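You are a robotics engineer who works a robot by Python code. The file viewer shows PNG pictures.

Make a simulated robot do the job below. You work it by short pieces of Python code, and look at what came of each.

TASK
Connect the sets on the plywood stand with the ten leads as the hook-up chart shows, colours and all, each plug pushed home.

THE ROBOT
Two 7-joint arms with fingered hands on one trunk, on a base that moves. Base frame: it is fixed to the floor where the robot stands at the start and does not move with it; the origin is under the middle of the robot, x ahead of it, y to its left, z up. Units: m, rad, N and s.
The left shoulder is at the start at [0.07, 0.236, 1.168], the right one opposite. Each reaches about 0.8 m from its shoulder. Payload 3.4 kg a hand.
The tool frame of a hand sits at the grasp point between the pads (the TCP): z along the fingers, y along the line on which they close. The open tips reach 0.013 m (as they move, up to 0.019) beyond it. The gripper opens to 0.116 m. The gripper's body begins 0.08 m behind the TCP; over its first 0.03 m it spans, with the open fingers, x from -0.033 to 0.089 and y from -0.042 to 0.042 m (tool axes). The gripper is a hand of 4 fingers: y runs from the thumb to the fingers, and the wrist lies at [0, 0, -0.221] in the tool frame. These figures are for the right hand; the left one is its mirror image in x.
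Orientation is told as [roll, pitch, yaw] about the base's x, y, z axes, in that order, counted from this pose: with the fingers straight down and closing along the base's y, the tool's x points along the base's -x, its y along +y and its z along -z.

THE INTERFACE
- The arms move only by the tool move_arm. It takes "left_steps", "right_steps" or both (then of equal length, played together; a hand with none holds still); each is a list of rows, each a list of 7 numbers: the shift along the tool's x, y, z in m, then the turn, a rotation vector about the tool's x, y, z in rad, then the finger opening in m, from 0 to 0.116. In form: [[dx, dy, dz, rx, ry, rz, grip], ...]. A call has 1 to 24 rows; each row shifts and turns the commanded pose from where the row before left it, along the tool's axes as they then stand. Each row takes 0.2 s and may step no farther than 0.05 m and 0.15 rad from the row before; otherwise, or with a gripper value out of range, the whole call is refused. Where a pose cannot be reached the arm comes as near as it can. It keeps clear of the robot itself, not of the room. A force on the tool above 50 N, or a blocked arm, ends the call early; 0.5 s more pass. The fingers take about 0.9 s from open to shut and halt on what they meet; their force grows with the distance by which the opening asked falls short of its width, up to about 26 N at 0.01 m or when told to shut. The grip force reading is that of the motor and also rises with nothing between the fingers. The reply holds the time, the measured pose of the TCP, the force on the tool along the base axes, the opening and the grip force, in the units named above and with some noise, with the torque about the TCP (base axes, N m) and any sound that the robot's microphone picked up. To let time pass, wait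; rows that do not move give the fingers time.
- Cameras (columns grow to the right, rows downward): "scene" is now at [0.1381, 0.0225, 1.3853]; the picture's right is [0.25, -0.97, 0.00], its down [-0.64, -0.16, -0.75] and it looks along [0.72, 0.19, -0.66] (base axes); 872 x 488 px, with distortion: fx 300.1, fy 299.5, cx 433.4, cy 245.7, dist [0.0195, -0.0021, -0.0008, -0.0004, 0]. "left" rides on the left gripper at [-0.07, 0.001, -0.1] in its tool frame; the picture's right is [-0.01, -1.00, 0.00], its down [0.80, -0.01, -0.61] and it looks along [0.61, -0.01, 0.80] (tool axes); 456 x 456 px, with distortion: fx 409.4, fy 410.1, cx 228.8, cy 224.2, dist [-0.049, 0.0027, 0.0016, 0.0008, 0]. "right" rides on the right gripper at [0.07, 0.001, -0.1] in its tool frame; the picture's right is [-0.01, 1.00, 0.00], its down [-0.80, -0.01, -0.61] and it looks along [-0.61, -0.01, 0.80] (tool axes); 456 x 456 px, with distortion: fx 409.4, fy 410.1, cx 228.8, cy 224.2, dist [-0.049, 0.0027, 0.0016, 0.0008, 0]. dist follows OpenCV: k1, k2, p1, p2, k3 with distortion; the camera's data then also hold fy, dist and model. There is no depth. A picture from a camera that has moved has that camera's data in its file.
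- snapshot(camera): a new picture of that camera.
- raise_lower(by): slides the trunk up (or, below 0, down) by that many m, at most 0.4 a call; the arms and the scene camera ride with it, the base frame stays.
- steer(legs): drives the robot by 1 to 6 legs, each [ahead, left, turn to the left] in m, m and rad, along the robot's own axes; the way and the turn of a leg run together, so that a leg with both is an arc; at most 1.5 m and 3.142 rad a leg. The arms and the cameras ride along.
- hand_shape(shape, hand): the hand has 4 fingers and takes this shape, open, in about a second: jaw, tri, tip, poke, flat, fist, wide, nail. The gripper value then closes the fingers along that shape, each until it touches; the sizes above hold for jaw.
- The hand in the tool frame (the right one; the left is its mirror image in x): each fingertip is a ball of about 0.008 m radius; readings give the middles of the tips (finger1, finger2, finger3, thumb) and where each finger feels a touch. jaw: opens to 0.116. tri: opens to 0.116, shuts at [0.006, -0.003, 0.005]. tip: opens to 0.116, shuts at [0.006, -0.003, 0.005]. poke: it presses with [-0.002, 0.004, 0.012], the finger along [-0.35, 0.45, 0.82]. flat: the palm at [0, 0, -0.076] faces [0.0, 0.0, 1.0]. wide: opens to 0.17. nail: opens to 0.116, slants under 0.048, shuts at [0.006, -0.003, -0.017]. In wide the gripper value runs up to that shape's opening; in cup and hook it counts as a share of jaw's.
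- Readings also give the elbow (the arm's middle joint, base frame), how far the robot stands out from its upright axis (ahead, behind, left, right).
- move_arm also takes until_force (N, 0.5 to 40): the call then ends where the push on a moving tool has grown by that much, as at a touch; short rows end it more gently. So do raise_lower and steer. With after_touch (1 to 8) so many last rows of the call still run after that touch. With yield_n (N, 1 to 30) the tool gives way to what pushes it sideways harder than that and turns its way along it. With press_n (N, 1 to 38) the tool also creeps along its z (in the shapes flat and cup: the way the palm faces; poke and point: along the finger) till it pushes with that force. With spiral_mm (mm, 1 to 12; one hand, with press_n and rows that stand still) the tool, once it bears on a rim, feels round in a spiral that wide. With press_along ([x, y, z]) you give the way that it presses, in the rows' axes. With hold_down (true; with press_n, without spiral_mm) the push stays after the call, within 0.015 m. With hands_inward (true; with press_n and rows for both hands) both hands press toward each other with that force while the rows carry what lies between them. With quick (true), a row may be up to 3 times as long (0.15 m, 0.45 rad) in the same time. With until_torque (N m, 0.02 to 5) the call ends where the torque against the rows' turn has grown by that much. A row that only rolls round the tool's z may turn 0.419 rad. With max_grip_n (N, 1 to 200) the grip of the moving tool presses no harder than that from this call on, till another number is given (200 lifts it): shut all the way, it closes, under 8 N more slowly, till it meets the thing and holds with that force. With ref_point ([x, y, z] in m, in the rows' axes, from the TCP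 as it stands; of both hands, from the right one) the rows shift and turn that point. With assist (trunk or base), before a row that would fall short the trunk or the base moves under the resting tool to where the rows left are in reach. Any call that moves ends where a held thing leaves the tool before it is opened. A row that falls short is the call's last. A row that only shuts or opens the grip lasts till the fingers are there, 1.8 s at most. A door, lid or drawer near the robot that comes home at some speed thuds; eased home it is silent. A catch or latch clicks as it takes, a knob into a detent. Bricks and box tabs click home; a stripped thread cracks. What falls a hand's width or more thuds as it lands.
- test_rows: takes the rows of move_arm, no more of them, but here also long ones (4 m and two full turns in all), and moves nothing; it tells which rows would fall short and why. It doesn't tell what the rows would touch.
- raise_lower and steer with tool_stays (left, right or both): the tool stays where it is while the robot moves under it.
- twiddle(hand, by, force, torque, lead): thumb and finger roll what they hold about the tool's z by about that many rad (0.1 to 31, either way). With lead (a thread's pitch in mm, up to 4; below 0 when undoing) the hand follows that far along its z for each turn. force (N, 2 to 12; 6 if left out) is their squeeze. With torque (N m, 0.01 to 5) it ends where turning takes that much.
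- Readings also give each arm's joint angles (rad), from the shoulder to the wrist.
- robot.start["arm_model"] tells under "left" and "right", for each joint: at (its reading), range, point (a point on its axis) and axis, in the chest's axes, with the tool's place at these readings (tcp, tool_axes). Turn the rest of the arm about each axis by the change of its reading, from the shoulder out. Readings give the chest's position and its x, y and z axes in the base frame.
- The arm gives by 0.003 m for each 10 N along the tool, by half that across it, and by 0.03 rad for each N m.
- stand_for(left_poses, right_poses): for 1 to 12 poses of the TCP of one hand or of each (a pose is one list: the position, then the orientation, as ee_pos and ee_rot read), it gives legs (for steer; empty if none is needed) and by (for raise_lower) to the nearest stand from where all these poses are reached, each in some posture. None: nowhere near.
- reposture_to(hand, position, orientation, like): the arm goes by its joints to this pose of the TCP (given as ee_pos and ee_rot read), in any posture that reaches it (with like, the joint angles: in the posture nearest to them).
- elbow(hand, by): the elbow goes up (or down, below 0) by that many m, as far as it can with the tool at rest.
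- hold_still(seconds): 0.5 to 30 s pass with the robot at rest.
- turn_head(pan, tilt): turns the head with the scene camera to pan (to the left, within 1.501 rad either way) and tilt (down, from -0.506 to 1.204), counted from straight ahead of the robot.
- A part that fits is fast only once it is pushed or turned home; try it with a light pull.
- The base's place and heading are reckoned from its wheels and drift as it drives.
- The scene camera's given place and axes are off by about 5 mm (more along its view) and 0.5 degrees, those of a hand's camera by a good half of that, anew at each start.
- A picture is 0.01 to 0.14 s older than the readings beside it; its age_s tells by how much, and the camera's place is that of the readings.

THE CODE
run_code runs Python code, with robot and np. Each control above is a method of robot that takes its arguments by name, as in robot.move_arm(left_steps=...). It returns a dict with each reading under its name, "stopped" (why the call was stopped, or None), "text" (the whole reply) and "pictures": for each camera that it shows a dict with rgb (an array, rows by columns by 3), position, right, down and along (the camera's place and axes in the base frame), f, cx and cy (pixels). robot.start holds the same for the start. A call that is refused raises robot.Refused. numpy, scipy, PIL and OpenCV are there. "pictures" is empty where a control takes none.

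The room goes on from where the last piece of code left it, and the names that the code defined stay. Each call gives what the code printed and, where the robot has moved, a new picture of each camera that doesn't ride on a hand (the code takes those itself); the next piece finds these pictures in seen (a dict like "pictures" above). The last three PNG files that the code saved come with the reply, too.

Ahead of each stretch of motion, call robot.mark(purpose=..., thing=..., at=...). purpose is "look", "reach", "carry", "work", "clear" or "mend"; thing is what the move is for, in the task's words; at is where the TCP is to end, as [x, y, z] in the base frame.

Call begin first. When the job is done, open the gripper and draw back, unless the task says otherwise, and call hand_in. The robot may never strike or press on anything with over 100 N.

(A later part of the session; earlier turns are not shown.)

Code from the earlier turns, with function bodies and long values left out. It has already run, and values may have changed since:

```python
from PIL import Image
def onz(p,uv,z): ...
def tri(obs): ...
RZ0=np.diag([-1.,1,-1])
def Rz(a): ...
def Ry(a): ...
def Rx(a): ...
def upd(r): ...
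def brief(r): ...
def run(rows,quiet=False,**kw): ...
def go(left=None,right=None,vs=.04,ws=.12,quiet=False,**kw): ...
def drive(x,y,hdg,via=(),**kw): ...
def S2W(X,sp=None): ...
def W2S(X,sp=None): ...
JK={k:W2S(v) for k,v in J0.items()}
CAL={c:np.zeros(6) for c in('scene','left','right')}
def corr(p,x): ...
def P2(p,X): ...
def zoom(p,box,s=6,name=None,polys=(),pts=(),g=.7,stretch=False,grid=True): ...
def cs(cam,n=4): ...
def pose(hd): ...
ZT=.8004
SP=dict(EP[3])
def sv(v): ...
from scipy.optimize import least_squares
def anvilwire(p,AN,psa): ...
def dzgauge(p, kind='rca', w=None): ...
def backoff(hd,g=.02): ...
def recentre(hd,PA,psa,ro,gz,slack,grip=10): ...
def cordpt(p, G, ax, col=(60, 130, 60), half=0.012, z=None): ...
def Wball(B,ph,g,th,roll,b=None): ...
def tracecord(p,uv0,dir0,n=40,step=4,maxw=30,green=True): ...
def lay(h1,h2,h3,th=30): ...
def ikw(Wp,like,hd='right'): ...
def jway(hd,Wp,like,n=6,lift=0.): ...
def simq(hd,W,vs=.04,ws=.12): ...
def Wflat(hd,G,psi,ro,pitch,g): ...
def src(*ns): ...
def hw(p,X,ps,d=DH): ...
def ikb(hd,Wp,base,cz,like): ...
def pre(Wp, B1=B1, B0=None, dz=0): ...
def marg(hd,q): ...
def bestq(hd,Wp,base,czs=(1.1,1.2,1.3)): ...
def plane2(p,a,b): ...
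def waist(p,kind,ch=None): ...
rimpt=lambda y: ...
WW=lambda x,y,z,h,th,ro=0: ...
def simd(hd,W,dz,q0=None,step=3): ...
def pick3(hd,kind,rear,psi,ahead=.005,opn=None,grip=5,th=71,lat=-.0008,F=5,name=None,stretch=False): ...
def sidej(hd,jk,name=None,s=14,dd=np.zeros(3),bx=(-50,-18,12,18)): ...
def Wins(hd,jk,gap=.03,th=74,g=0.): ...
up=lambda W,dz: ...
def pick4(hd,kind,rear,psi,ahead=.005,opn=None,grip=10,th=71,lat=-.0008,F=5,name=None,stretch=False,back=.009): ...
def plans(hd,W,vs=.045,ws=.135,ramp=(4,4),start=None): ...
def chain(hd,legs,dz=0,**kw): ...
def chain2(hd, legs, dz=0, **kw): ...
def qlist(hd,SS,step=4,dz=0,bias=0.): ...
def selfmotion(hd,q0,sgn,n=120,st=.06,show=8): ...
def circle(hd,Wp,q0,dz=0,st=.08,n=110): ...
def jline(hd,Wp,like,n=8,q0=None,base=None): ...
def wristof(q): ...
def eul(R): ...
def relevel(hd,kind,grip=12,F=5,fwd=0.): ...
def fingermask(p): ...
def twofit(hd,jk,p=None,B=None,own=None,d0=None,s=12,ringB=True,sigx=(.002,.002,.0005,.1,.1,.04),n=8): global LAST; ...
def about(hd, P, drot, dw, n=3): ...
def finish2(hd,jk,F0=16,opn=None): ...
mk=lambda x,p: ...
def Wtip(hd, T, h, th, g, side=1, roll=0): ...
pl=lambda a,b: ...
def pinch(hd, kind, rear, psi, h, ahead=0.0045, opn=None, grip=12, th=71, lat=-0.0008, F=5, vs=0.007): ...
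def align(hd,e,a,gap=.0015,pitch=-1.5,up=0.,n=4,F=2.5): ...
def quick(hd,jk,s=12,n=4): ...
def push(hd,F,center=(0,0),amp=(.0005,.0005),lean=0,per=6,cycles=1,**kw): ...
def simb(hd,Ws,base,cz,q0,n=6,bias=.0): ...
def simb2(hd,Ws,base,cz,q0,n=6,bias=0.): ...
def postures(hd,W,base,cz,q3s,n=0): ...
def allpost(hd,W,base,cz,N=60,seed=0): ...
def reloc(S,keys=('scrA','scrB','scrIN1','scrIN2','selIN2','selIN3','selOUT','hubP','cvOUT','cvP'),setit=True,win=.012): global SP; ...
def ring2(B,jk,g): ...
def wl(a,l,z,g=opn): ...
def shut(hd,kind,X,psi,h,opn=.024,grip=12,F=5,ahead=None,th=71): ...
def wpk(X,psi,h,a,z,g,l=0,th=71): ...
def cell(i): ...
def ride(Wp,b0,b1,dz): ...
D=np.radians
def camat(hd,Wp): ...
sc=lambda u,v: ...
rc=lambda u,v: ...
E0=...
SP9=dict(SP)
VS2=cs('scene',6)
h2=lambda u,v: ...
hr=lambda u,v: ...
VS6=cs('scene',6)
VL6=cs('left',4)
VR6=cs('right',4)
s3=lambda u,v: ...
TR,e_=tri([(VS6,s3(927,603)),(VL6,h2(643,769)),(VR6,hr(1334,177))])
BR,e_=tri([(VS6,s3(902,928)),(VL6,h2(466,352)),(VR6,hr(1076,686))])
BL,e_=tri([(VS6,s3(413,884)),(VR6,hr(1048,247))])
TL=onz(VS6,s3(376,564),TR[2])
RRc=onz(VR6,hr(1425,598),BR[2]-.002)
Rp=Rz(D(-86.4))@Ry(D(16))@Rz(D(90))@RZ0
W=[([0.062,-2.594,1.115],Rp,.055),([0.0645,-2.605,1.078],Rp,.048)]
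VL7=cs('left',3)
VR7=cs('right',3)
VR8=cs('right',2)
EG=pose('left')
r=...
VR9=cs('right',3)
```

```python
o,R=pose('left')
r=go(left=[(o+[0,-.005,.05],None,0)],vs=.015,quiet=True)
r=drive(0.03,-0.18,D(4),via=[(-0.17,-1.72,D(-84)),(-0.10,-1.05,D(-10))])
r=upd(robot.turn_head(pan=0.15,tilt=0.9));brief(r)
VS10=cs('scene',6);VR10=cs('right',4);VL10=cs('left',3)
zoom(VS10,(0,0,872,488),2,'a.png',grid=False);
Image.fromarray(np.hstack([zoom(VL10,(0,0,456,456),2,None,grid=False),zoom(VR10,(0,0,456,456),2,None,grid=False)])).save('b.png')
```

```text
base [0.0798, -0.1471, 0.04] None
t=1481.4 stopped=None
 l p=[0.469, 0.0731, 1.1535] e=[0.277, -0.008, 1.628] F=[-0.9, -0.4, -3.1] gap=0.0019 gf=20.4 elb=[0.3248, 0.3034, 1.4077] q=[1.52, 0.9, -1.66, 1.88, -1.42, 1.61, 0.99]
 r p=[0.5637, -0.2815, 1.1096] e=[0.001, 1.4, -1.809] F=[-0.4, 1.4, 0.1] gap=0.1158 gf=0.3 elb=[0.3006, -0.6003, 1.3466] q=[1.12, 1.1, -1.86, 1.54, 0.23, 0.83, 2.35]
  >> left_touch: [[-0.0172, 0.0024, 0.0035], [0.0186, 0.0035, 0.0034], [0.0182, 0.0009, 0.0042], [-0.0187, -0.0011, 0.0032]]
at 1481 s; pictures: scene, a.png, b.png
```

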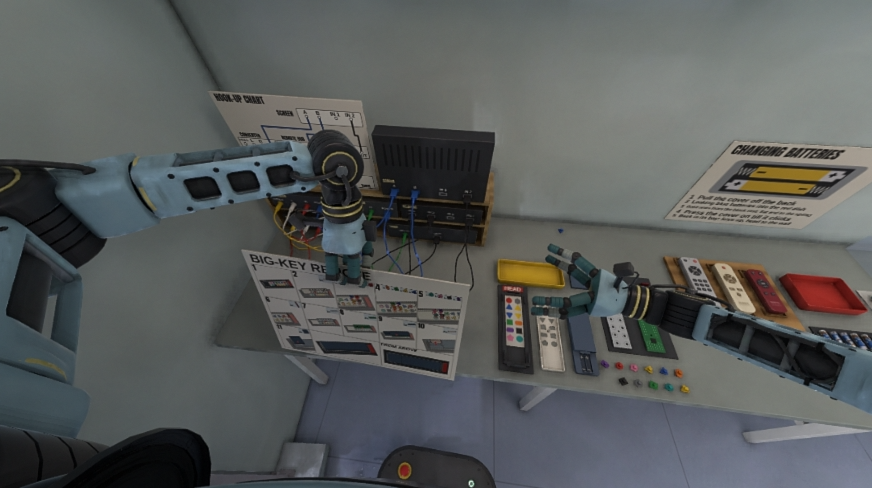

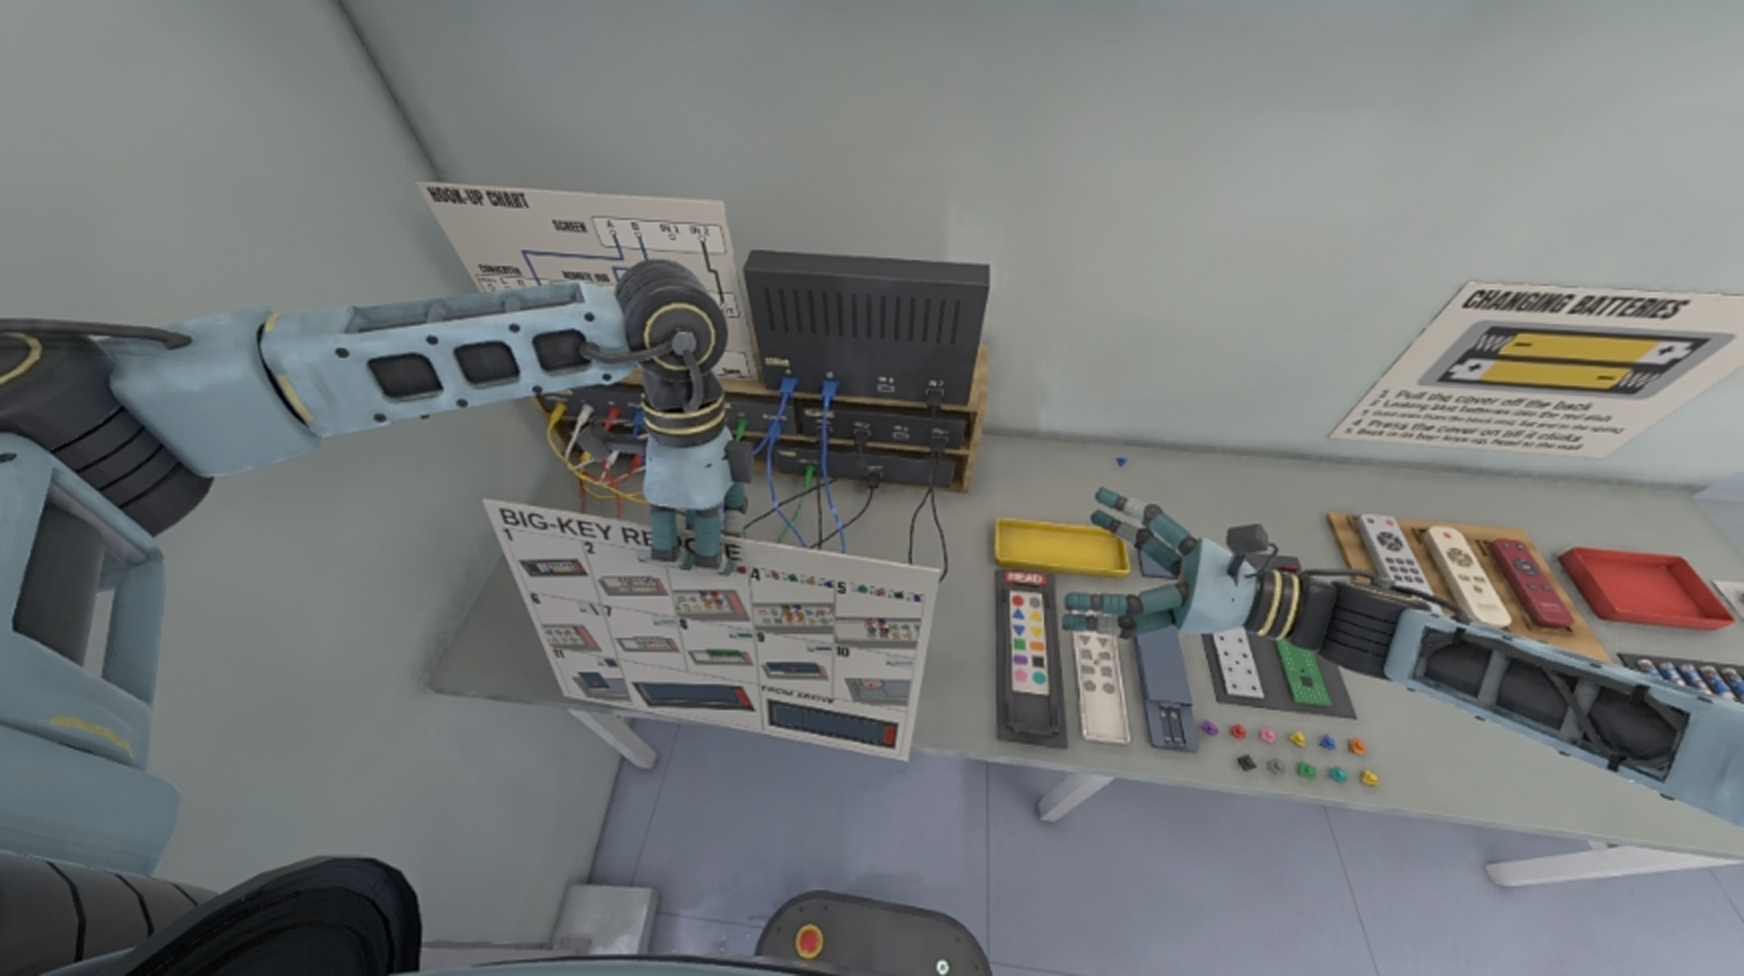

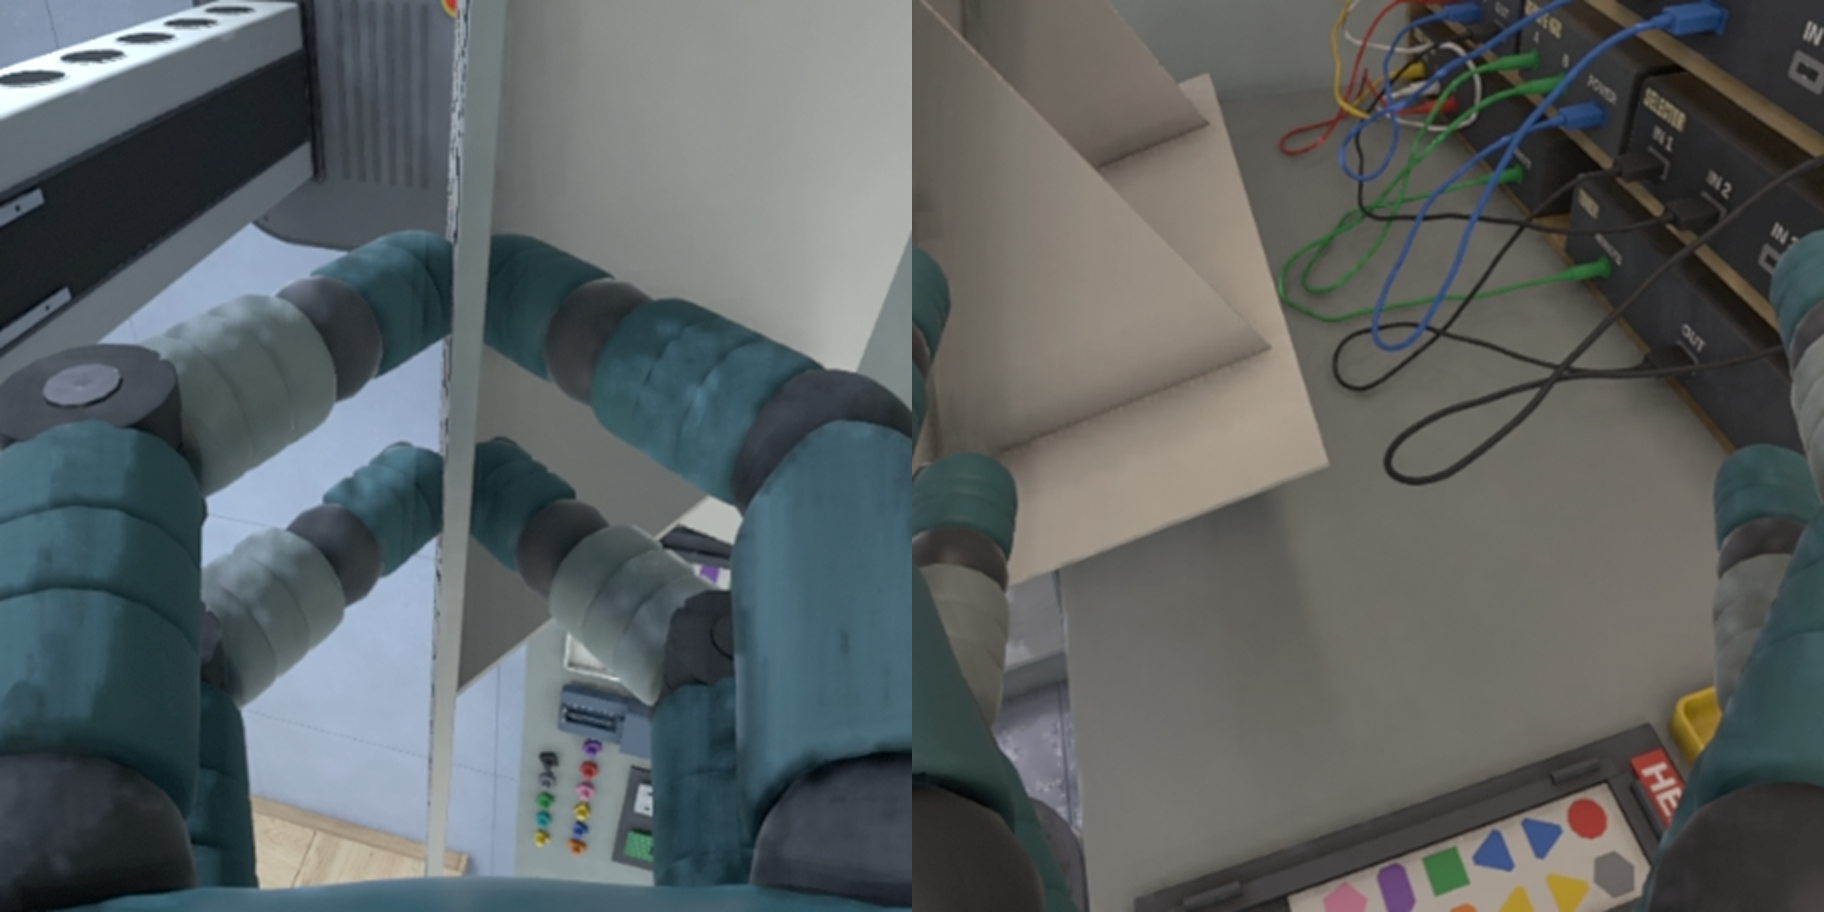

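```python
S0=dict(robot.start['pictures']['scene']);S0=corr(S0,CAL['scene'])
LM={'scrIN1':(1.0325,(853,356),(886,387),(1054,328)),'selIN3':(.9367,(873,406),(901,434),None),'standfoot':(ZT,(950,463),(968,492),None),
'headFL':(ZT+.005,(951,742),(997,739),(1226,749)),'headFR':(ZT+.005,(1024,753),(1067,746),(1324,765)),'trayRL':(ZT+.02,(974,503),(996,521),(1168,503)),
'purple':(ZT+.008,(1176,742),(1209,728),(1522,753)),'black':(ZT+.008,(1210,781),(1246,763),(1596,802)),'tableFL':(ZT,(369,655),(429,688),(497,646)),
'chartTR':(None,(646,134),(723,202),(910,84)),'red':(ZT+.008,(1207,748),(1238,731),(1567,761))}
A_=[];B_=[];C_=[]
for k,(z,a_,b_,c_) in LM.items():
    if z is None: continue
    Xa=onz(VS2,h2(*a_),z);Xb=onz(VS10,h2(*b_),z);Xc=onz(S0,h2(*c_),z) if c_ else np.full(3,np.nan)
    A_.append(Xa[:2]);B_.append(Xb[:2]);C_.append(Xc[:2]);print(k,np.round(Xa,3),np.round(Xb-Xa,3),np.round(Xb-Xc,3))
A_,B_,C_=map(np.array,(A_,B_,C_))
def rigid(A,B):
    m=~np.isnan(A[:,0]);A=A[m];B=B[m];a0=A.mean(0);b0_=B.mean(0);H=(A-a0).T@(B-b0_);t=np.arctan2(H[0,1]-H[1,0],H[0,0]+H[1,1]);M=Rz(t)[:2,:2]
    print('rot',np.degrees(t),'rms mm',1e3*np.sqrt((((A-a0)@M.T+b0_-B)**2).mean()))
    return (lambda X:np.r_[M@(np.array(X)[:2]-a0)+b0_,X[2]]),t
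f1,t1=rigid(A_,B_);f0,t0=rigid(C_,B_)
o_=f1([SP9['x'],SP9['y'],0]);SP.update(x=o_[0],y=o_[1],yaw=SP9['yaw']+t1);print(SP)
ORIG={}
for k,uv,z in[('TL',(738,344),1.063),('TR',(1139,380),1.063),('BL',(727,598),ZT+.004),('BR',(1087,651),ZT+.004)]:
    ORIG[k]=f0(onz(S0,h2(*uv),z));print(k,np.round(ORIG[k],3),np.round(W2S(ORIG[k]),3),np.round(E0[k],3))
for k in('scrIN1','selIN3','scrA','hubA'): print(k,np.round(P2(VS10,S2W(JK[k]))[0]*2+.5),np.round(P2(VR10,S2W(JK[k]))[0]*2+.5+[912,0]))
```

```text
scrIN1 [ 0.862 -0.029  1.032] [-0.011  0.001  0.   ] [-0.02   0.006  0.   ]
selIN3 [ 0.862 -0.055  0.937] [-0.008  0.002  0.   ] [nan nan nan]
standfoot [ 0.883 -0.177  0.8  ] [-0.015  0.004  0.   ] [nan nan nan]
headFL [ 0.477 -0.252  0.805] [-0.012  0.003  0.   ] [-0.02   0.003  0.   ]
headFR [ 0.486 -0.341  0.805] [-0.013  0.004  0.   ] [-0.018  0.001  0.   ]
trayRL [ 0.809 -0.224  0.82 ] [-0.008  0.002  0.   ] [-0.022  0.007  0.   ]
purple [ 0.545 -0.521  0.808] [-0.013  0.003  0.   ] [-0.018  0.002  0.   ]
black [ 0.51  -0.56   0.808] [-0.013  0.003  0.   ] [-0.019  0.003  0.   ]
tableFL [0.397 0.52  0.8  ] [-0.013  0.001  0.   ] [-0.026 -0.001  0.   ]
red [ 0.547 -0.557  0.808] [-0.011  0.004  0.   ] [-0.017  0.002  0.   ]
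rot -0.051793940092078085 rms mm 1.543289016585184
rot 0.48421807718659654 rms mm 1.2310298123500887
{'x': np.float64(0.826933972011314), 'y': np.float64(0.24536146460991987), 'yaw': np.float64(0.07801595512635402)}
TL [0.661 0.311 1.063] [-0.16   0.079  1.063] [-0.163  0.075  1.069]
TR [ 0.695 -0.11   1.063] [-0.16  -0.344  1.063] [-0.166 -0.342  1.068]
BL [0.509 0.3   0.804] [-0.312  0.079  0.804] [-0.309  0.072  0.81 ]
BR [ 0.544 -0.12   0.804] [-0.31  -0.343  0.804] [-0.31  -0.344  0.81 ]
scrIN1 [885. 388.] [1811.   73.]
selIN3 [900. 436.] [1777.  265.]
scrA [789. 381.] [1655.  -18.]
hubA [713. 420.] [1536.   59.]
at 1481 s; pictures: none, as the robot has not moved
```

```python
EM=dict(TL=(.0105,.209,.024),TR=(.0105,-.209,.024),BL=(-.139,.208,-.2335),BR=(-.139,-.208,-.2335),RR=(.051,-.208,-.2375),RL=(.051,.208,-.2375))
def epts(x,G): return {k:G+x[3:6]+Rz(x[0])@Ry(x[1])@Rx(x[2])@np.array(v) for k,v in EM.items()}
def efit(obs,G,x0=None):
    f=lambda x:np.r_[np.concatenate([P2(p_,epts(x,G)[k])[0]-uv for p_,k,uv in obs]),x[3:6]/.004]
    s=least_squares(f,np.r_[SP['yaw'],-.25,0,0,0,0] if x0 is None else x0);E_=epts(s.x,G)
    print('yaw-stand %.1f pitch %.1f roll %.1f'%tuple(np.degrees([s.x[0]-SP['yaw'],s.x[1],s.x[2]])),'shift',np.round(s.x[3:]*1e3,1),'res',np.round(s.fun[:-3],1))
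    for k,v in E_.items(): print('  ',k,np.round(W2S(v),3))
    return s.x
G=pose('left')[0];print(W2S(G))
ex_=efit([(VS10,'TL',h2(484,500)),(VS10,'TR',h2(940,570)),(VS10,'BL',h2(564,697)),(VS10,'BR',h2(907,760)),(VR10,'RR',hr(1328,463)),(VR10,'RL',hr(1210,74))],G)
print('bench edge',W2S(onz(VR10,hr(1063,600),ZT)),W2S(onz(VS10,h2(429,688),ZT)),W2S(onz(VS10,h2(950,752),ZT)))
```

```text
[-0.3702 -0.1459  1.1531]
yaw-stand -3.5 pitch -13.7 roll 0.4 shift [1.6 0.9 1.4] res [ 0.2 -0.1 -0.1  0.2  0.6 -0.6 -0.2 -0.2 -0.  -0.  -0.8  0.1]
   TL [-0.352  0.063  1.182]
   TR [-0.376 -0.354  1.179]
   BL [-0.436  0.069  0.896]
   BR [-0.46  -0.346  0.893]
   RR [-0.275 -0.358  0.935]
   RL [-0.25   0.058  0.937]
bench edge [-0.4198 -0.2914  0.8004] [-0.4193  0.3091  0.8004] [-0.4217 -0.4044  0.8004]
at 1481 s; pictures: none, as the robot has not moved
```

```python
Gf=S2W([-.192,-.123,1.04])
robot.mark(purpose='carry',thing='remote instruction easel, back to its place on the bench',at=Gf.tolist())
r=upd(robot.raise_lower(by=-0.075));print(r['chest position'],r['left_ee_pos'],r['left_wrist_force'],r['stopped'])
r=upd(robot.steer(legs=[[0.05,0.0,float(D(3.3))]]));brief(r);print(r['robot x, y, heading'],W2S(pose('left')[0]))
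VS11=cs('scene',4);VR11=cs('right',4)
G=pose('left')[0];E_=epts(ex_+[D(3.3),0,0,0,0,0],G)
zoom(VS11,(200,130,620,410),4,'a.png',grid=False,pts=[(P2(VS11,v)[0],(255,0,255)) for v in E_.values()]+[(P2(VS11,S2W(JK[k]))[0],(255,255,0)) for k in('scrIN1','selIN3')])
zoom(VR11,(0,0,456,456),2,'b.png',grid=False,pts=[(P2(VR11,v)[0],(255,0,255)) for v in E_.values()]);
```

```text
[0.0872, -0.1427, 1.3443] [0.4687, 0.0741, 1.0782] [0.2, -0.5, -2.8] None
t=1484.3 stopped=None
 l p=[0.5099, 0.0998, 1.0765] e=[0.279, -0.007, 1.683] F=[-0.1, 0.3, -2.6] gap=0.0018 gf=20.0 elb=[0.3509, 0.3193, 1.3307] q=[1.51, 0.9, -1.66, 1.87, -1.42, 1.61, 0.99]
 r p=[0.6233, -0.2499, 1.0332] e=[-0.02, 1.399, -1.771] F=[-0.6, -0.3, -0.8] gap=0.1158 gf=0.1 elb=[0.3802, -0.5824, 1.2726] q=[1.11, 1.1, -1.85, 1.53, 0.23, 0.84, 2.35]
  >> left_touch: [[-0.0178, 0.0019, 0.0032], [0.019, 0.0035, 0.0021], [0.0183, 0.0004, 0.0042], [-0.0186, -0.0015, 0.0032]]
[0.1325, -0.1412, 0.1] [-0.3282 -0.1225  1.0765]
at 1484 s; pictures: scene, a.png, b.png
```

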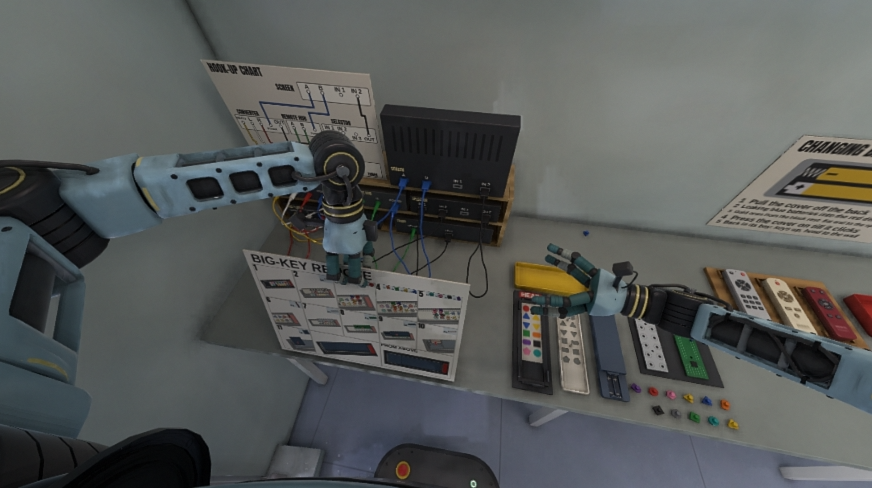

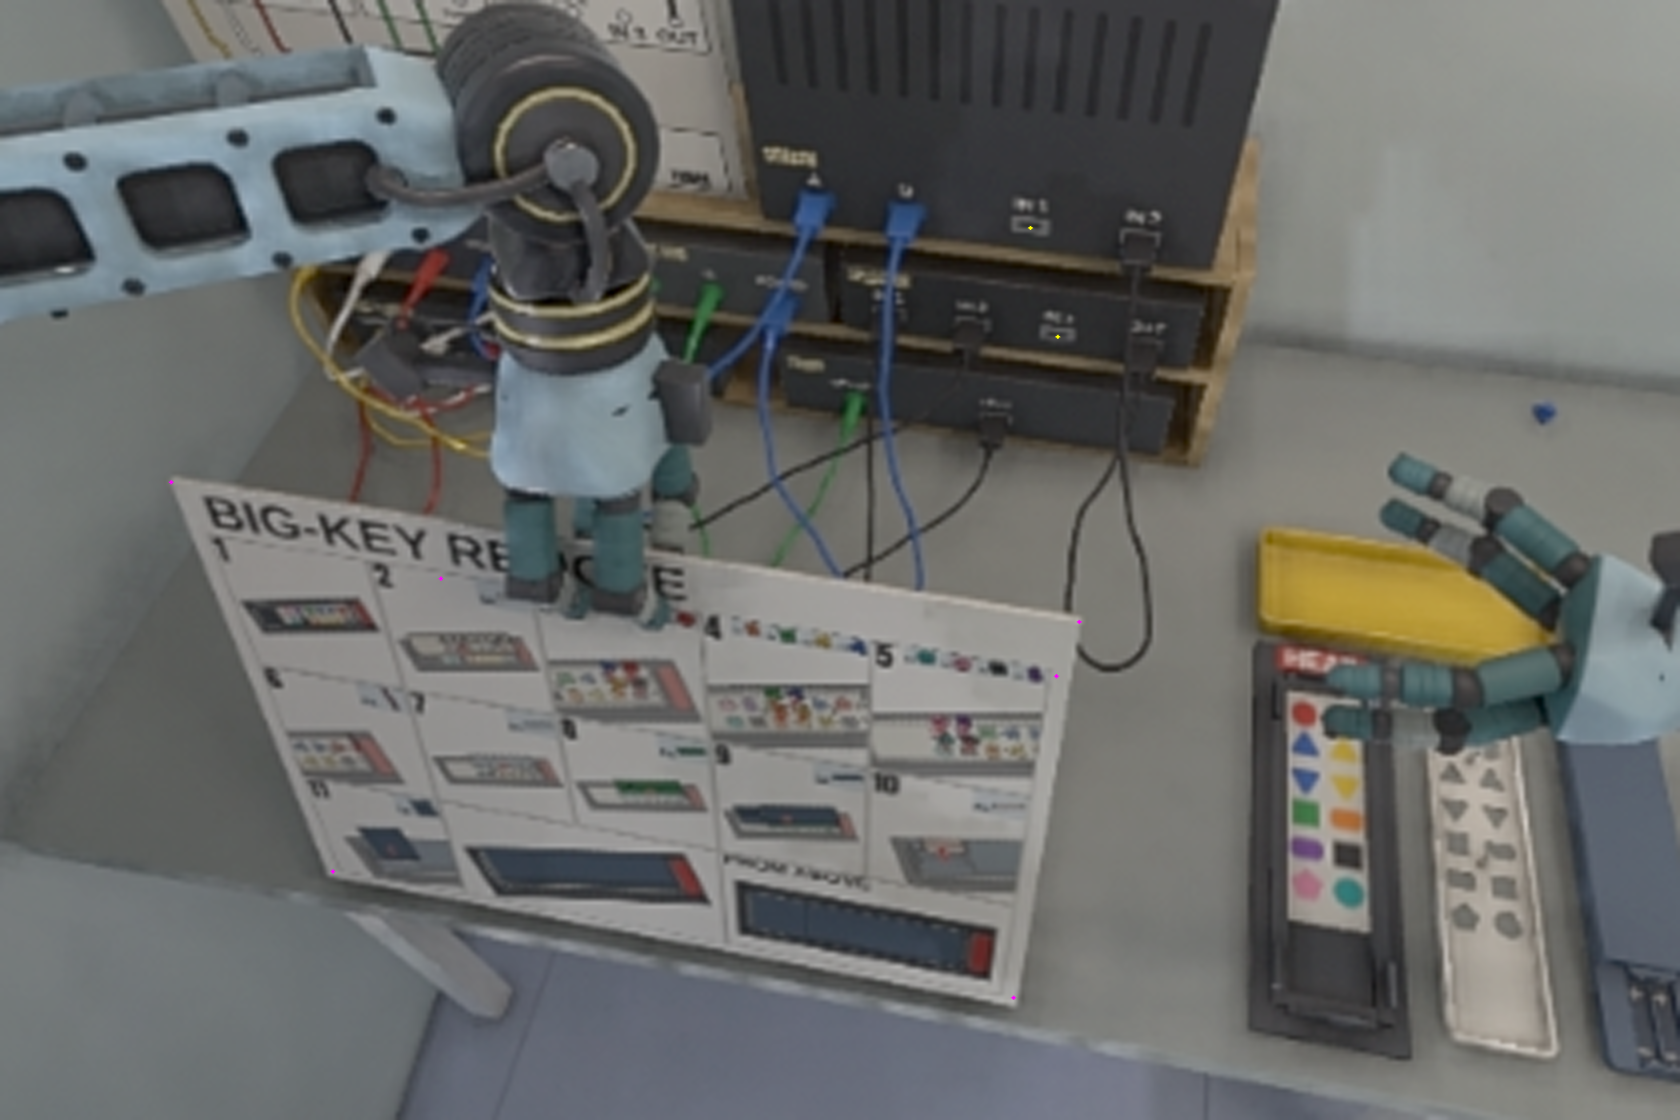

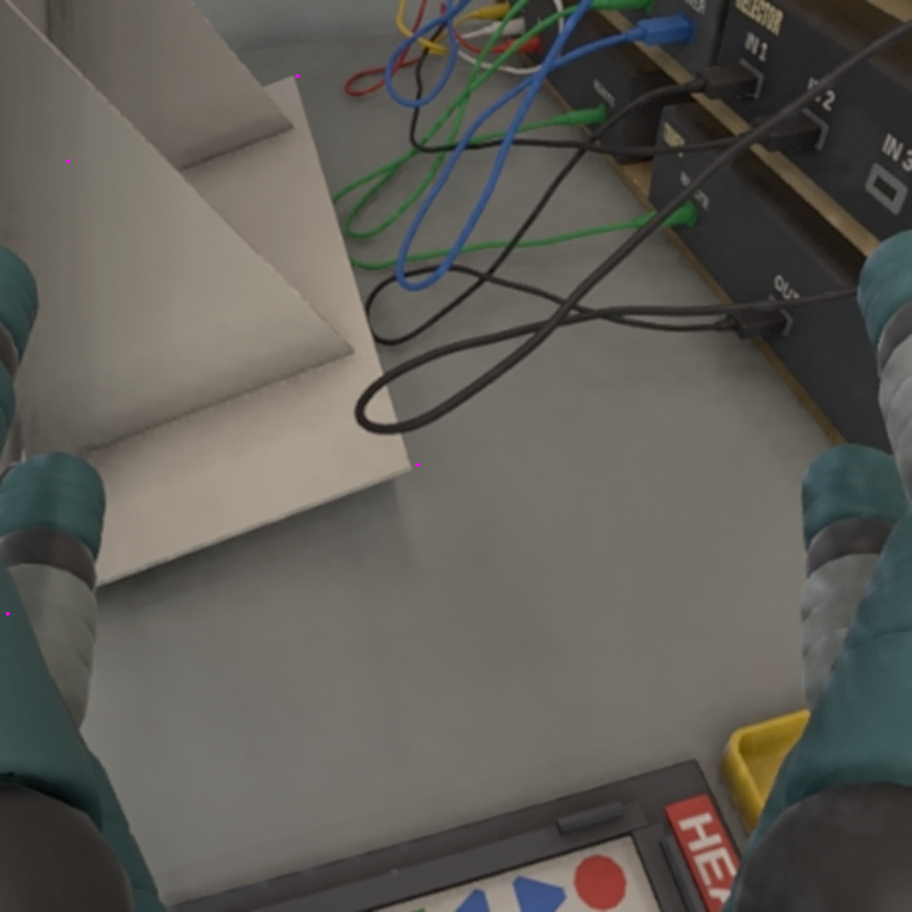

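```python
Re=Rz(SP['yaw'])@Ry(D(16))@Rz(D(90))@RZ0
W=[(S2W([x_,-.123,z_]),Re,0) for x_,z_ in[(-.324,1.066),(-.306,1.057),(-.290,1.0515),(-.240,1.0515)]]
r=go(left=W,vs=.007,until_force=7)
VS12=cs('scene',4);VR12=cs('right',4)
zoom(VS12,(200,130,620,410),4,'a.png',grid=False);zoom(VR12,(0,0,456,456),2,'b.png',grid=False);print(W2S(pose('left')[0]))
```

```text
t=1489.1 stopped=None
 l p=[0.5952, 0.105, 1.0532] e=[0.28, 0.0, 1.649] F=[0.7, -0.1, -1.1] gap=0.0018 gf=19.4 elb=[0.3954, 0.2685, 1.3185] q=[1.47, 0.65, -1.66, 1.39, -1.44, 1.62, 0.72]
 r p=[0.621, -0.2511, 1.0342] e=[0.001, 1.4, -1.752] F=[-0.2, -0.1, -0.3] gap=0.1158 gf=0.1 elb=[0.3791, -0.5806, 1.2716] q=[1.11, 1.1, -1.85, 1.53, 0.23, 0.83, 2.35]
  >> left_touch: [[-0.0178, 0.0018, 0.0044], [0.0191, 0.0029, 0.0034], [0.0175, -0.0004, 0.004], [-0.0191, -0.0009, 0.0028]] | left joints allow a turn about the tool's z of: [3.665, -2.269]
[-0.2432 -0.1241  1.0537]
at 1489 s; pictures: scene, a.png, b.png
```

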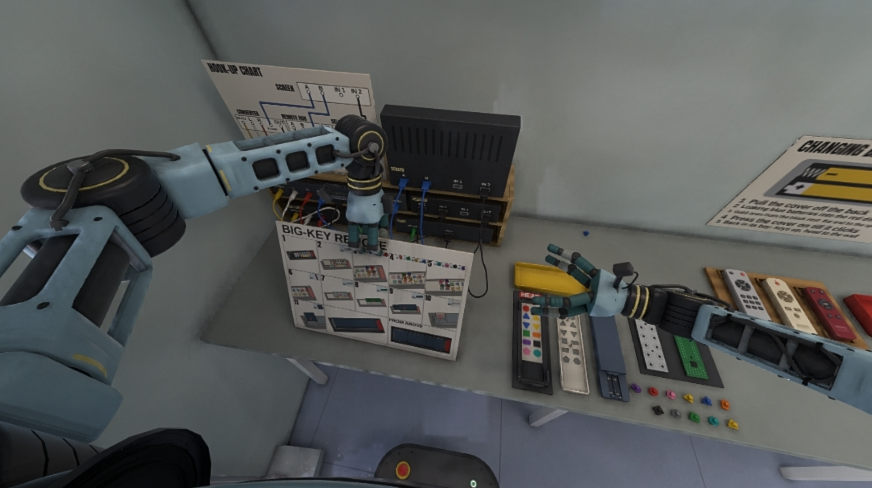

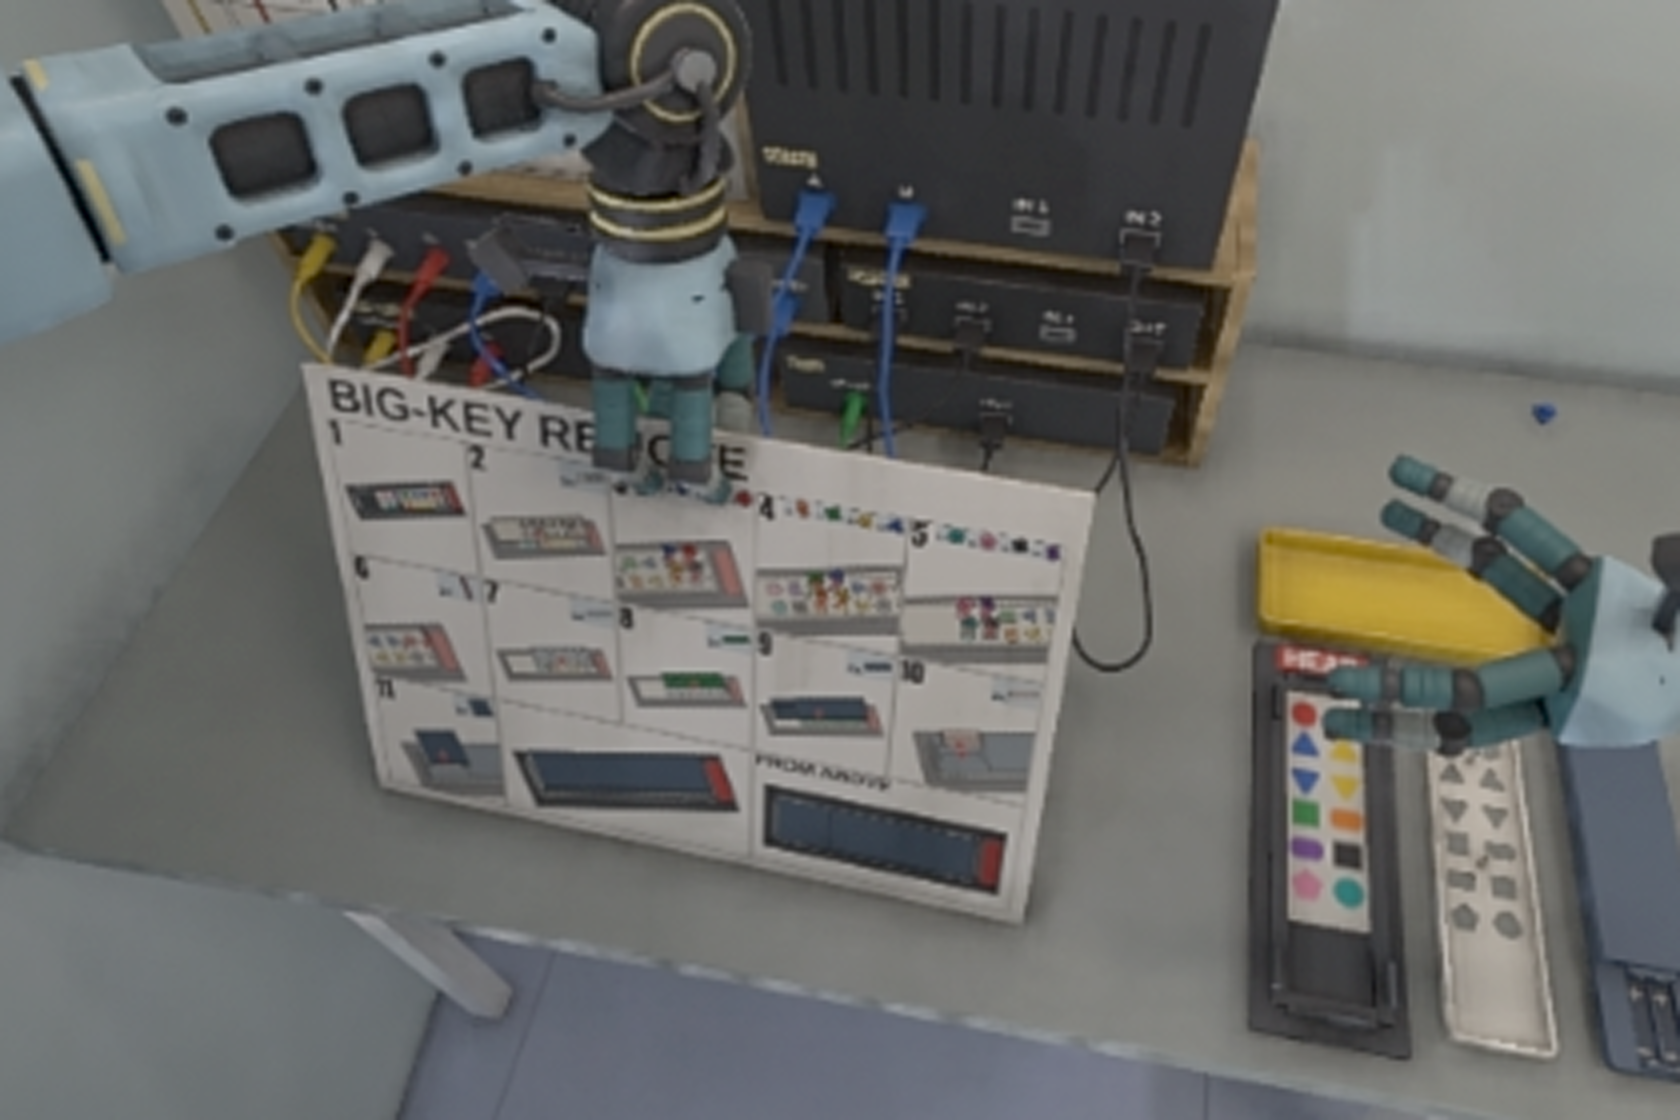

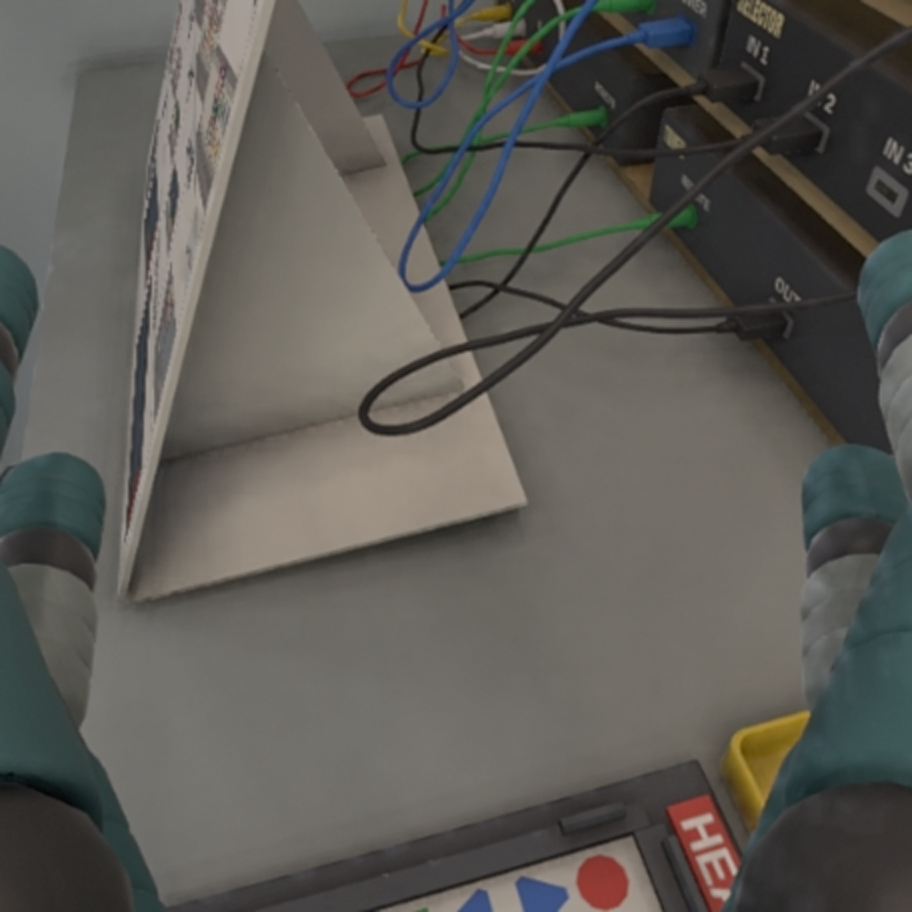

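```python
s4=lambda u,v:((u+.5)/4-.5+200,(v+.5)/4-.5+130)
G=pose('left')[0]
ex_=efit([(VS12,'TL',s4(303,365)),(VS12,'TR',s4(1096,493)),(VS12,'BL',s4(381,788)),(VS12,'BR',s4(1022,918)),(VR12,'RR',h2(526,503)),(VR12,'RL',h2(383,115)),(VR12,'BR',h2(118,594))],G)
```

```text
yaw-stand -2.0 pitch -5.4 roll -0.1 shift [3.  1.6 1.7] res [ 0.1 -0.9 -0.6 -0.1  0.  -0.5 -0.5  0.9  0.1 -0.9 -0.3  0.2 -0.1  1.4]
   TL [-0.225  0.086  1.08 ]
   TR [-0.239 -0.332  1.081]
   BL [-0.349  0.089  0.81 ]
   BR [-0.364 -0.327  0.81 ]
   RR [-0.175 -0.333  0.824]
   RL [-0.16   0.082  0.824]
at 1489 s; pictures: none, as the robot has not moved
```

```python
Re=Rz(SP['yaw']+D(1.5))@Ry(D(17))@Rz(D(90))@RZ0
W=[(S2W([x_,-.124,z_]),Re,0) for x_,z_ in[(-.213,1.051),(-.201,1.045),(-.193,1.040)]]
r=go(left=W,vs=.005,until_force=5)
VS13=cs('scene',4);VR13=cs('right',4)
zoom(VS13,(200,130,620,410),4,'a.png',grid=False);zoom(VR13,(0,0,456,456),2,'b.png',grid=False);print(W2S(pose('left')[0]))
```

```text
t=1491.9 stopped=stopped in row 11 (left hand): the force on the tool changed by as much as was asked; the commanded pose now lies on the row's line, as far along as the tool got
 l p=[0.6345, 0.1065, 1.0479] e=[0.288, 0.001, 1.681] F=[-0.9, -2.5, 2.1] gap=0.0021 gf=20.4 elb=[0.4147, 0.2336, 1.3117] q=[1.45, 0.5, -1.65, 1.1, -1.44, 1.64, 0.61]
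 r p=[0.6208, -0.2515, 1.0341] e=[0.001, 1.4, -1.752] F=[-0.2, -0.2, 0.0] gap=0.1158 gf=0.1 elb=[0.378, -0.5861, 1.2715] q=[1.11, 1.1, -1.85, 1.53, 0.23, 0.83, 2.35]
  >> left_touch: [[-0.0182, 0.0023, 0.0038], [0.0195, 0.0031, 0.0031], [0.018, 0.0, 0.0042], [-0.0191, -0.0011, 0.0025]] | left joints allow a turn about the tool's z of: [3.491, -2.443] | stopped in row 11 (left hand): the force on the tool changed by as much as was asked; the commanded pose now lies on the row's line, as far along as the tool got
[-0.201  -0.1239  1.0477]
at 1492 s; pictures: scene, a.png, b.png
```

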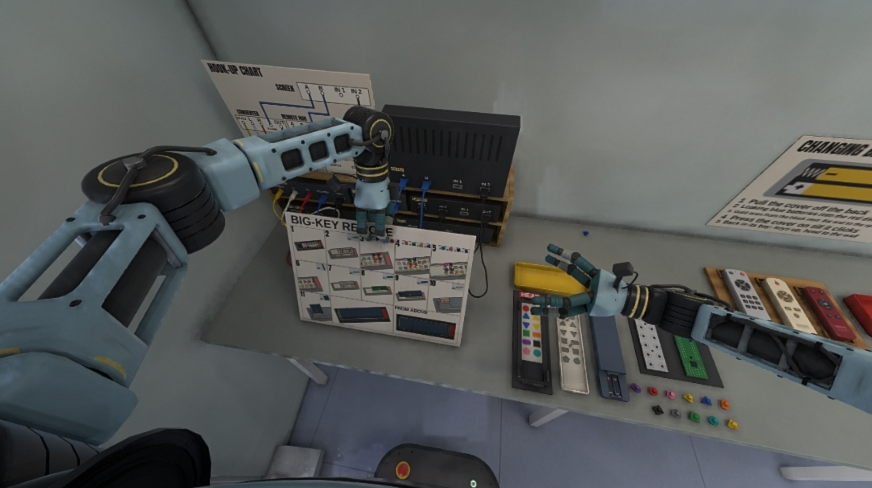

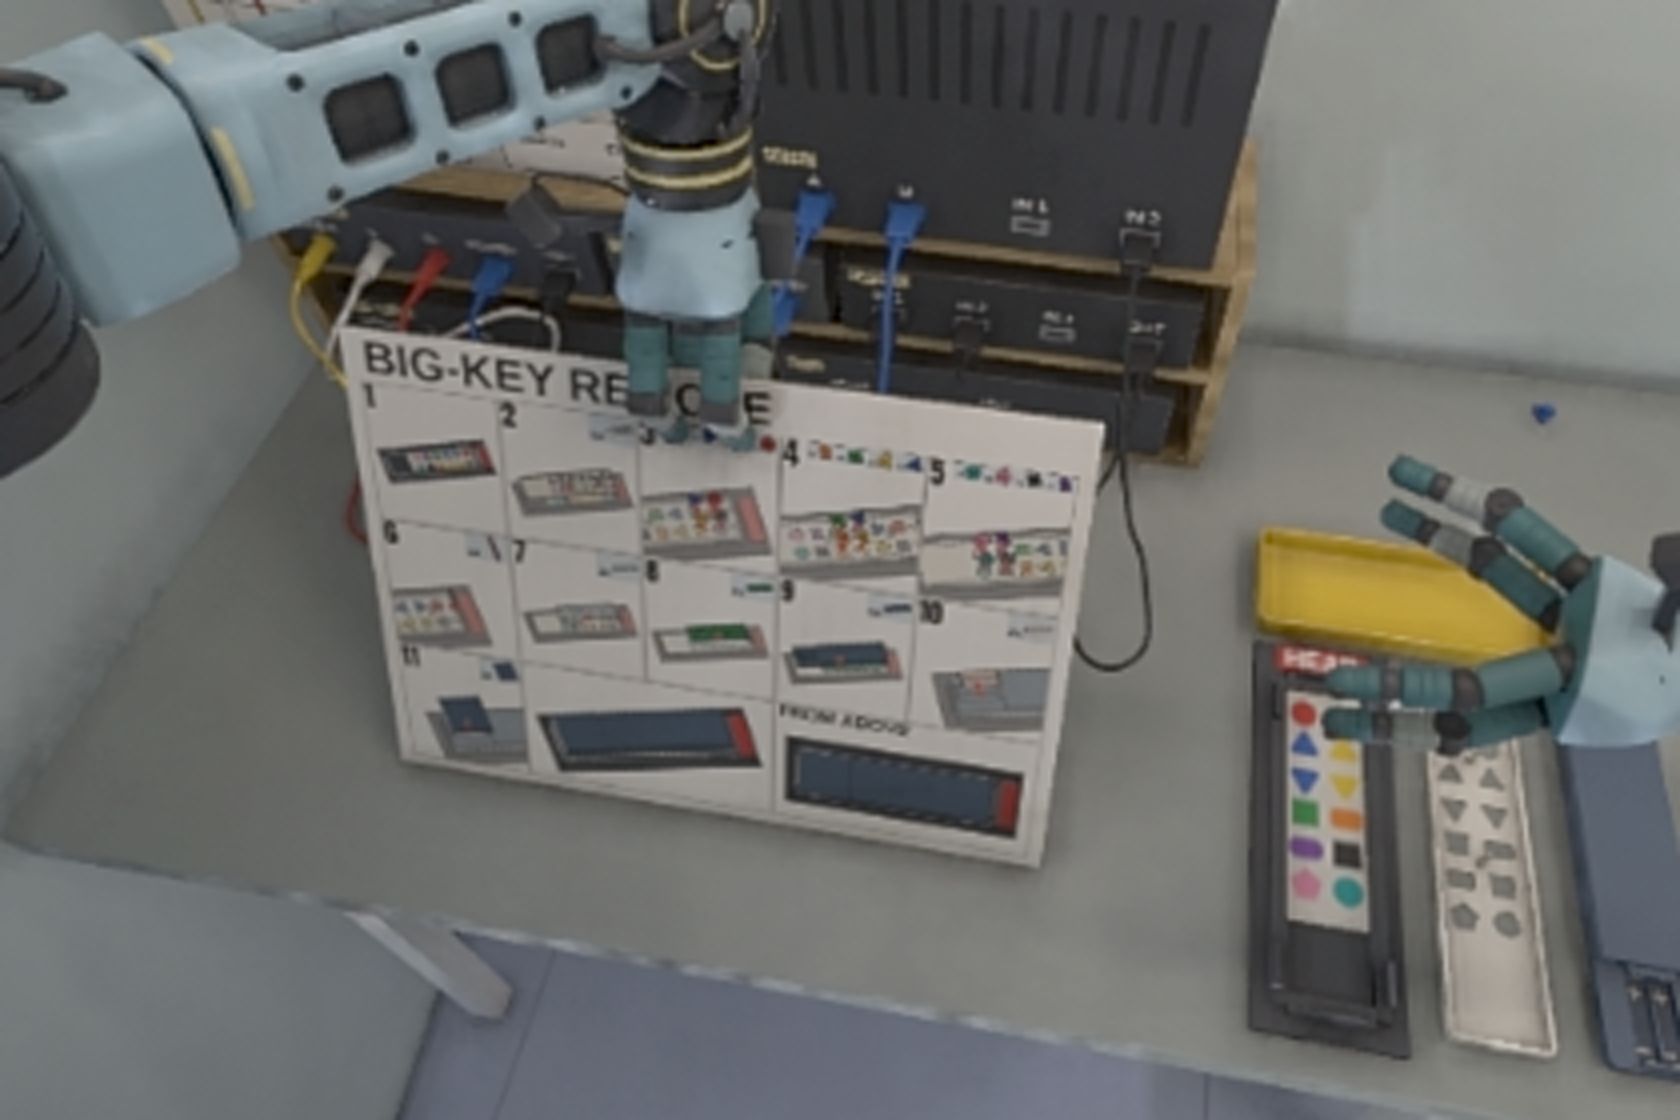

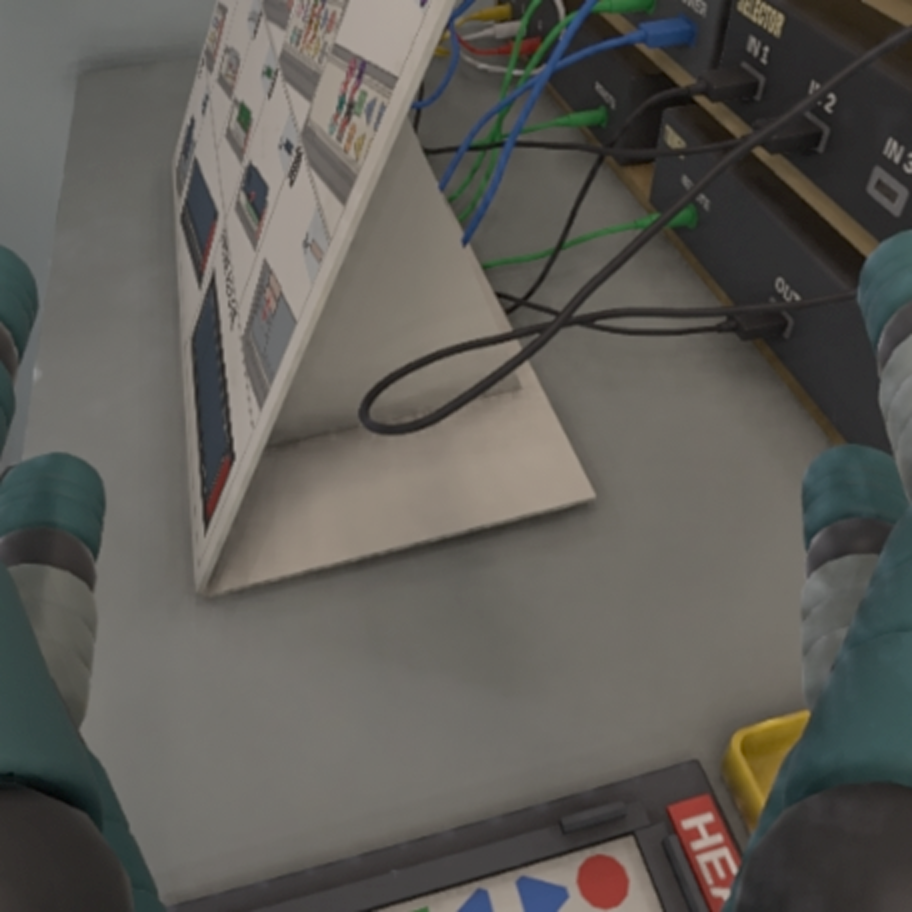

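```python
G=pose('left')[0]
ex_=efit([(VS13,'TL',s4(338,324)),(VS13,'TR',s4(1105,424)),(VS13,'BL',s4(401,758)),(VS13,'BR',s4(1040,864)),(VR13,'RR',h2(596,496)),(VR13,'BR',h2(196,590)),(VR13,'BL',h2(173,160))],G)
E_=epts(ex_,G)
for k in ORIG: print(k,'off by mm',np.round((W2S(E_[k])-W2S(ORIG[k]))*1e3))
```

```text
yaw-stand 0.2 pitch -2.5 roll -0.1 shift [ 0.1 -1.1  3. ] res [ 0.4  0.3 -0.1 -0.2  0.6  0.4 -0.4  0.3 -0.3 -0.1  0.2 -0.   0.1 -0.2]
   TL [-0.192  0.084  1.075]
   TR [-0.191 -0.334  1.076]
   BL [-0.33   0.082  0.811]
   BR [-0.329 -0.334  0.812]
   RR [-0.139 -0.333  0.816]
   RL [-0.14   0.083  0.815]
TL off by mm [-32.   5.  12.]
TR off by mm [-31.  10.  13.]
BL off by mm [-18.   3.   7.]
BR off by mm [-19.   9.   7.]
at 1492 s; pictures: none, as the robot has not moved
```

```python
o,R=pose('left')
end=o+sv([-.09,0,.16])
robot.mark(purpose='clear',thing='remote instruction easel',at=end.tolist())
r=run({'left':[[0,0,0,0,0,0,.02],[0,0,0,0,0,0,.042]]},quiet=True);print(r.get('heard'),r.get('left_touch'))
W=[(o-R[:,2]*.05,None,.05),(o+sv([0,0,.10]),None,.07),(end,None,.116)]
r=go(left=W,vs=.02)
VS14=cs('scene',8);VR14=cs('right',8);VL14=cs('left',6)
zoom(VS14,(200,130,620,410),4,'a.png',grid=False,stretch=99.5);zoom(VR14,(0,0,456,456),3,'b.png',grid=False,stretch=99.5);zoom(VL14,(0,0,456,456),2,'c.png',grid=False,stretch=99.5);
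```

```text
None None
t=1497.3 stopped=None
 l p=[0.5426, 0.1022, 1.2059] e=[0.291, 0.005, 1.681] F=[0.4, 0.0, 0.4] gap=0.1161 gf=0.0 elb=[0.368, 0.298, 1.3812] q=[1.74, 0.8, -1.57, 1.66, -1.21, 1.86, 0.93]
 r p=[0.6211, -0.2511, 1.0341] e=[-0.001, 1.4, -1.754] F=[-0.6, -0.1, -0.3] gap=0.1158 gf=0.1 elb=[0.378, -0.5838, 1.2708] q=[1.1, 1.09, -1.85, 1.52, 0.23, 0.84, 2.34]
  >> left joints allow a turn about the tool's z of: [3.84, -2.094]
at 1497 s; pictures: scene, a.png, b.png, c.png
```

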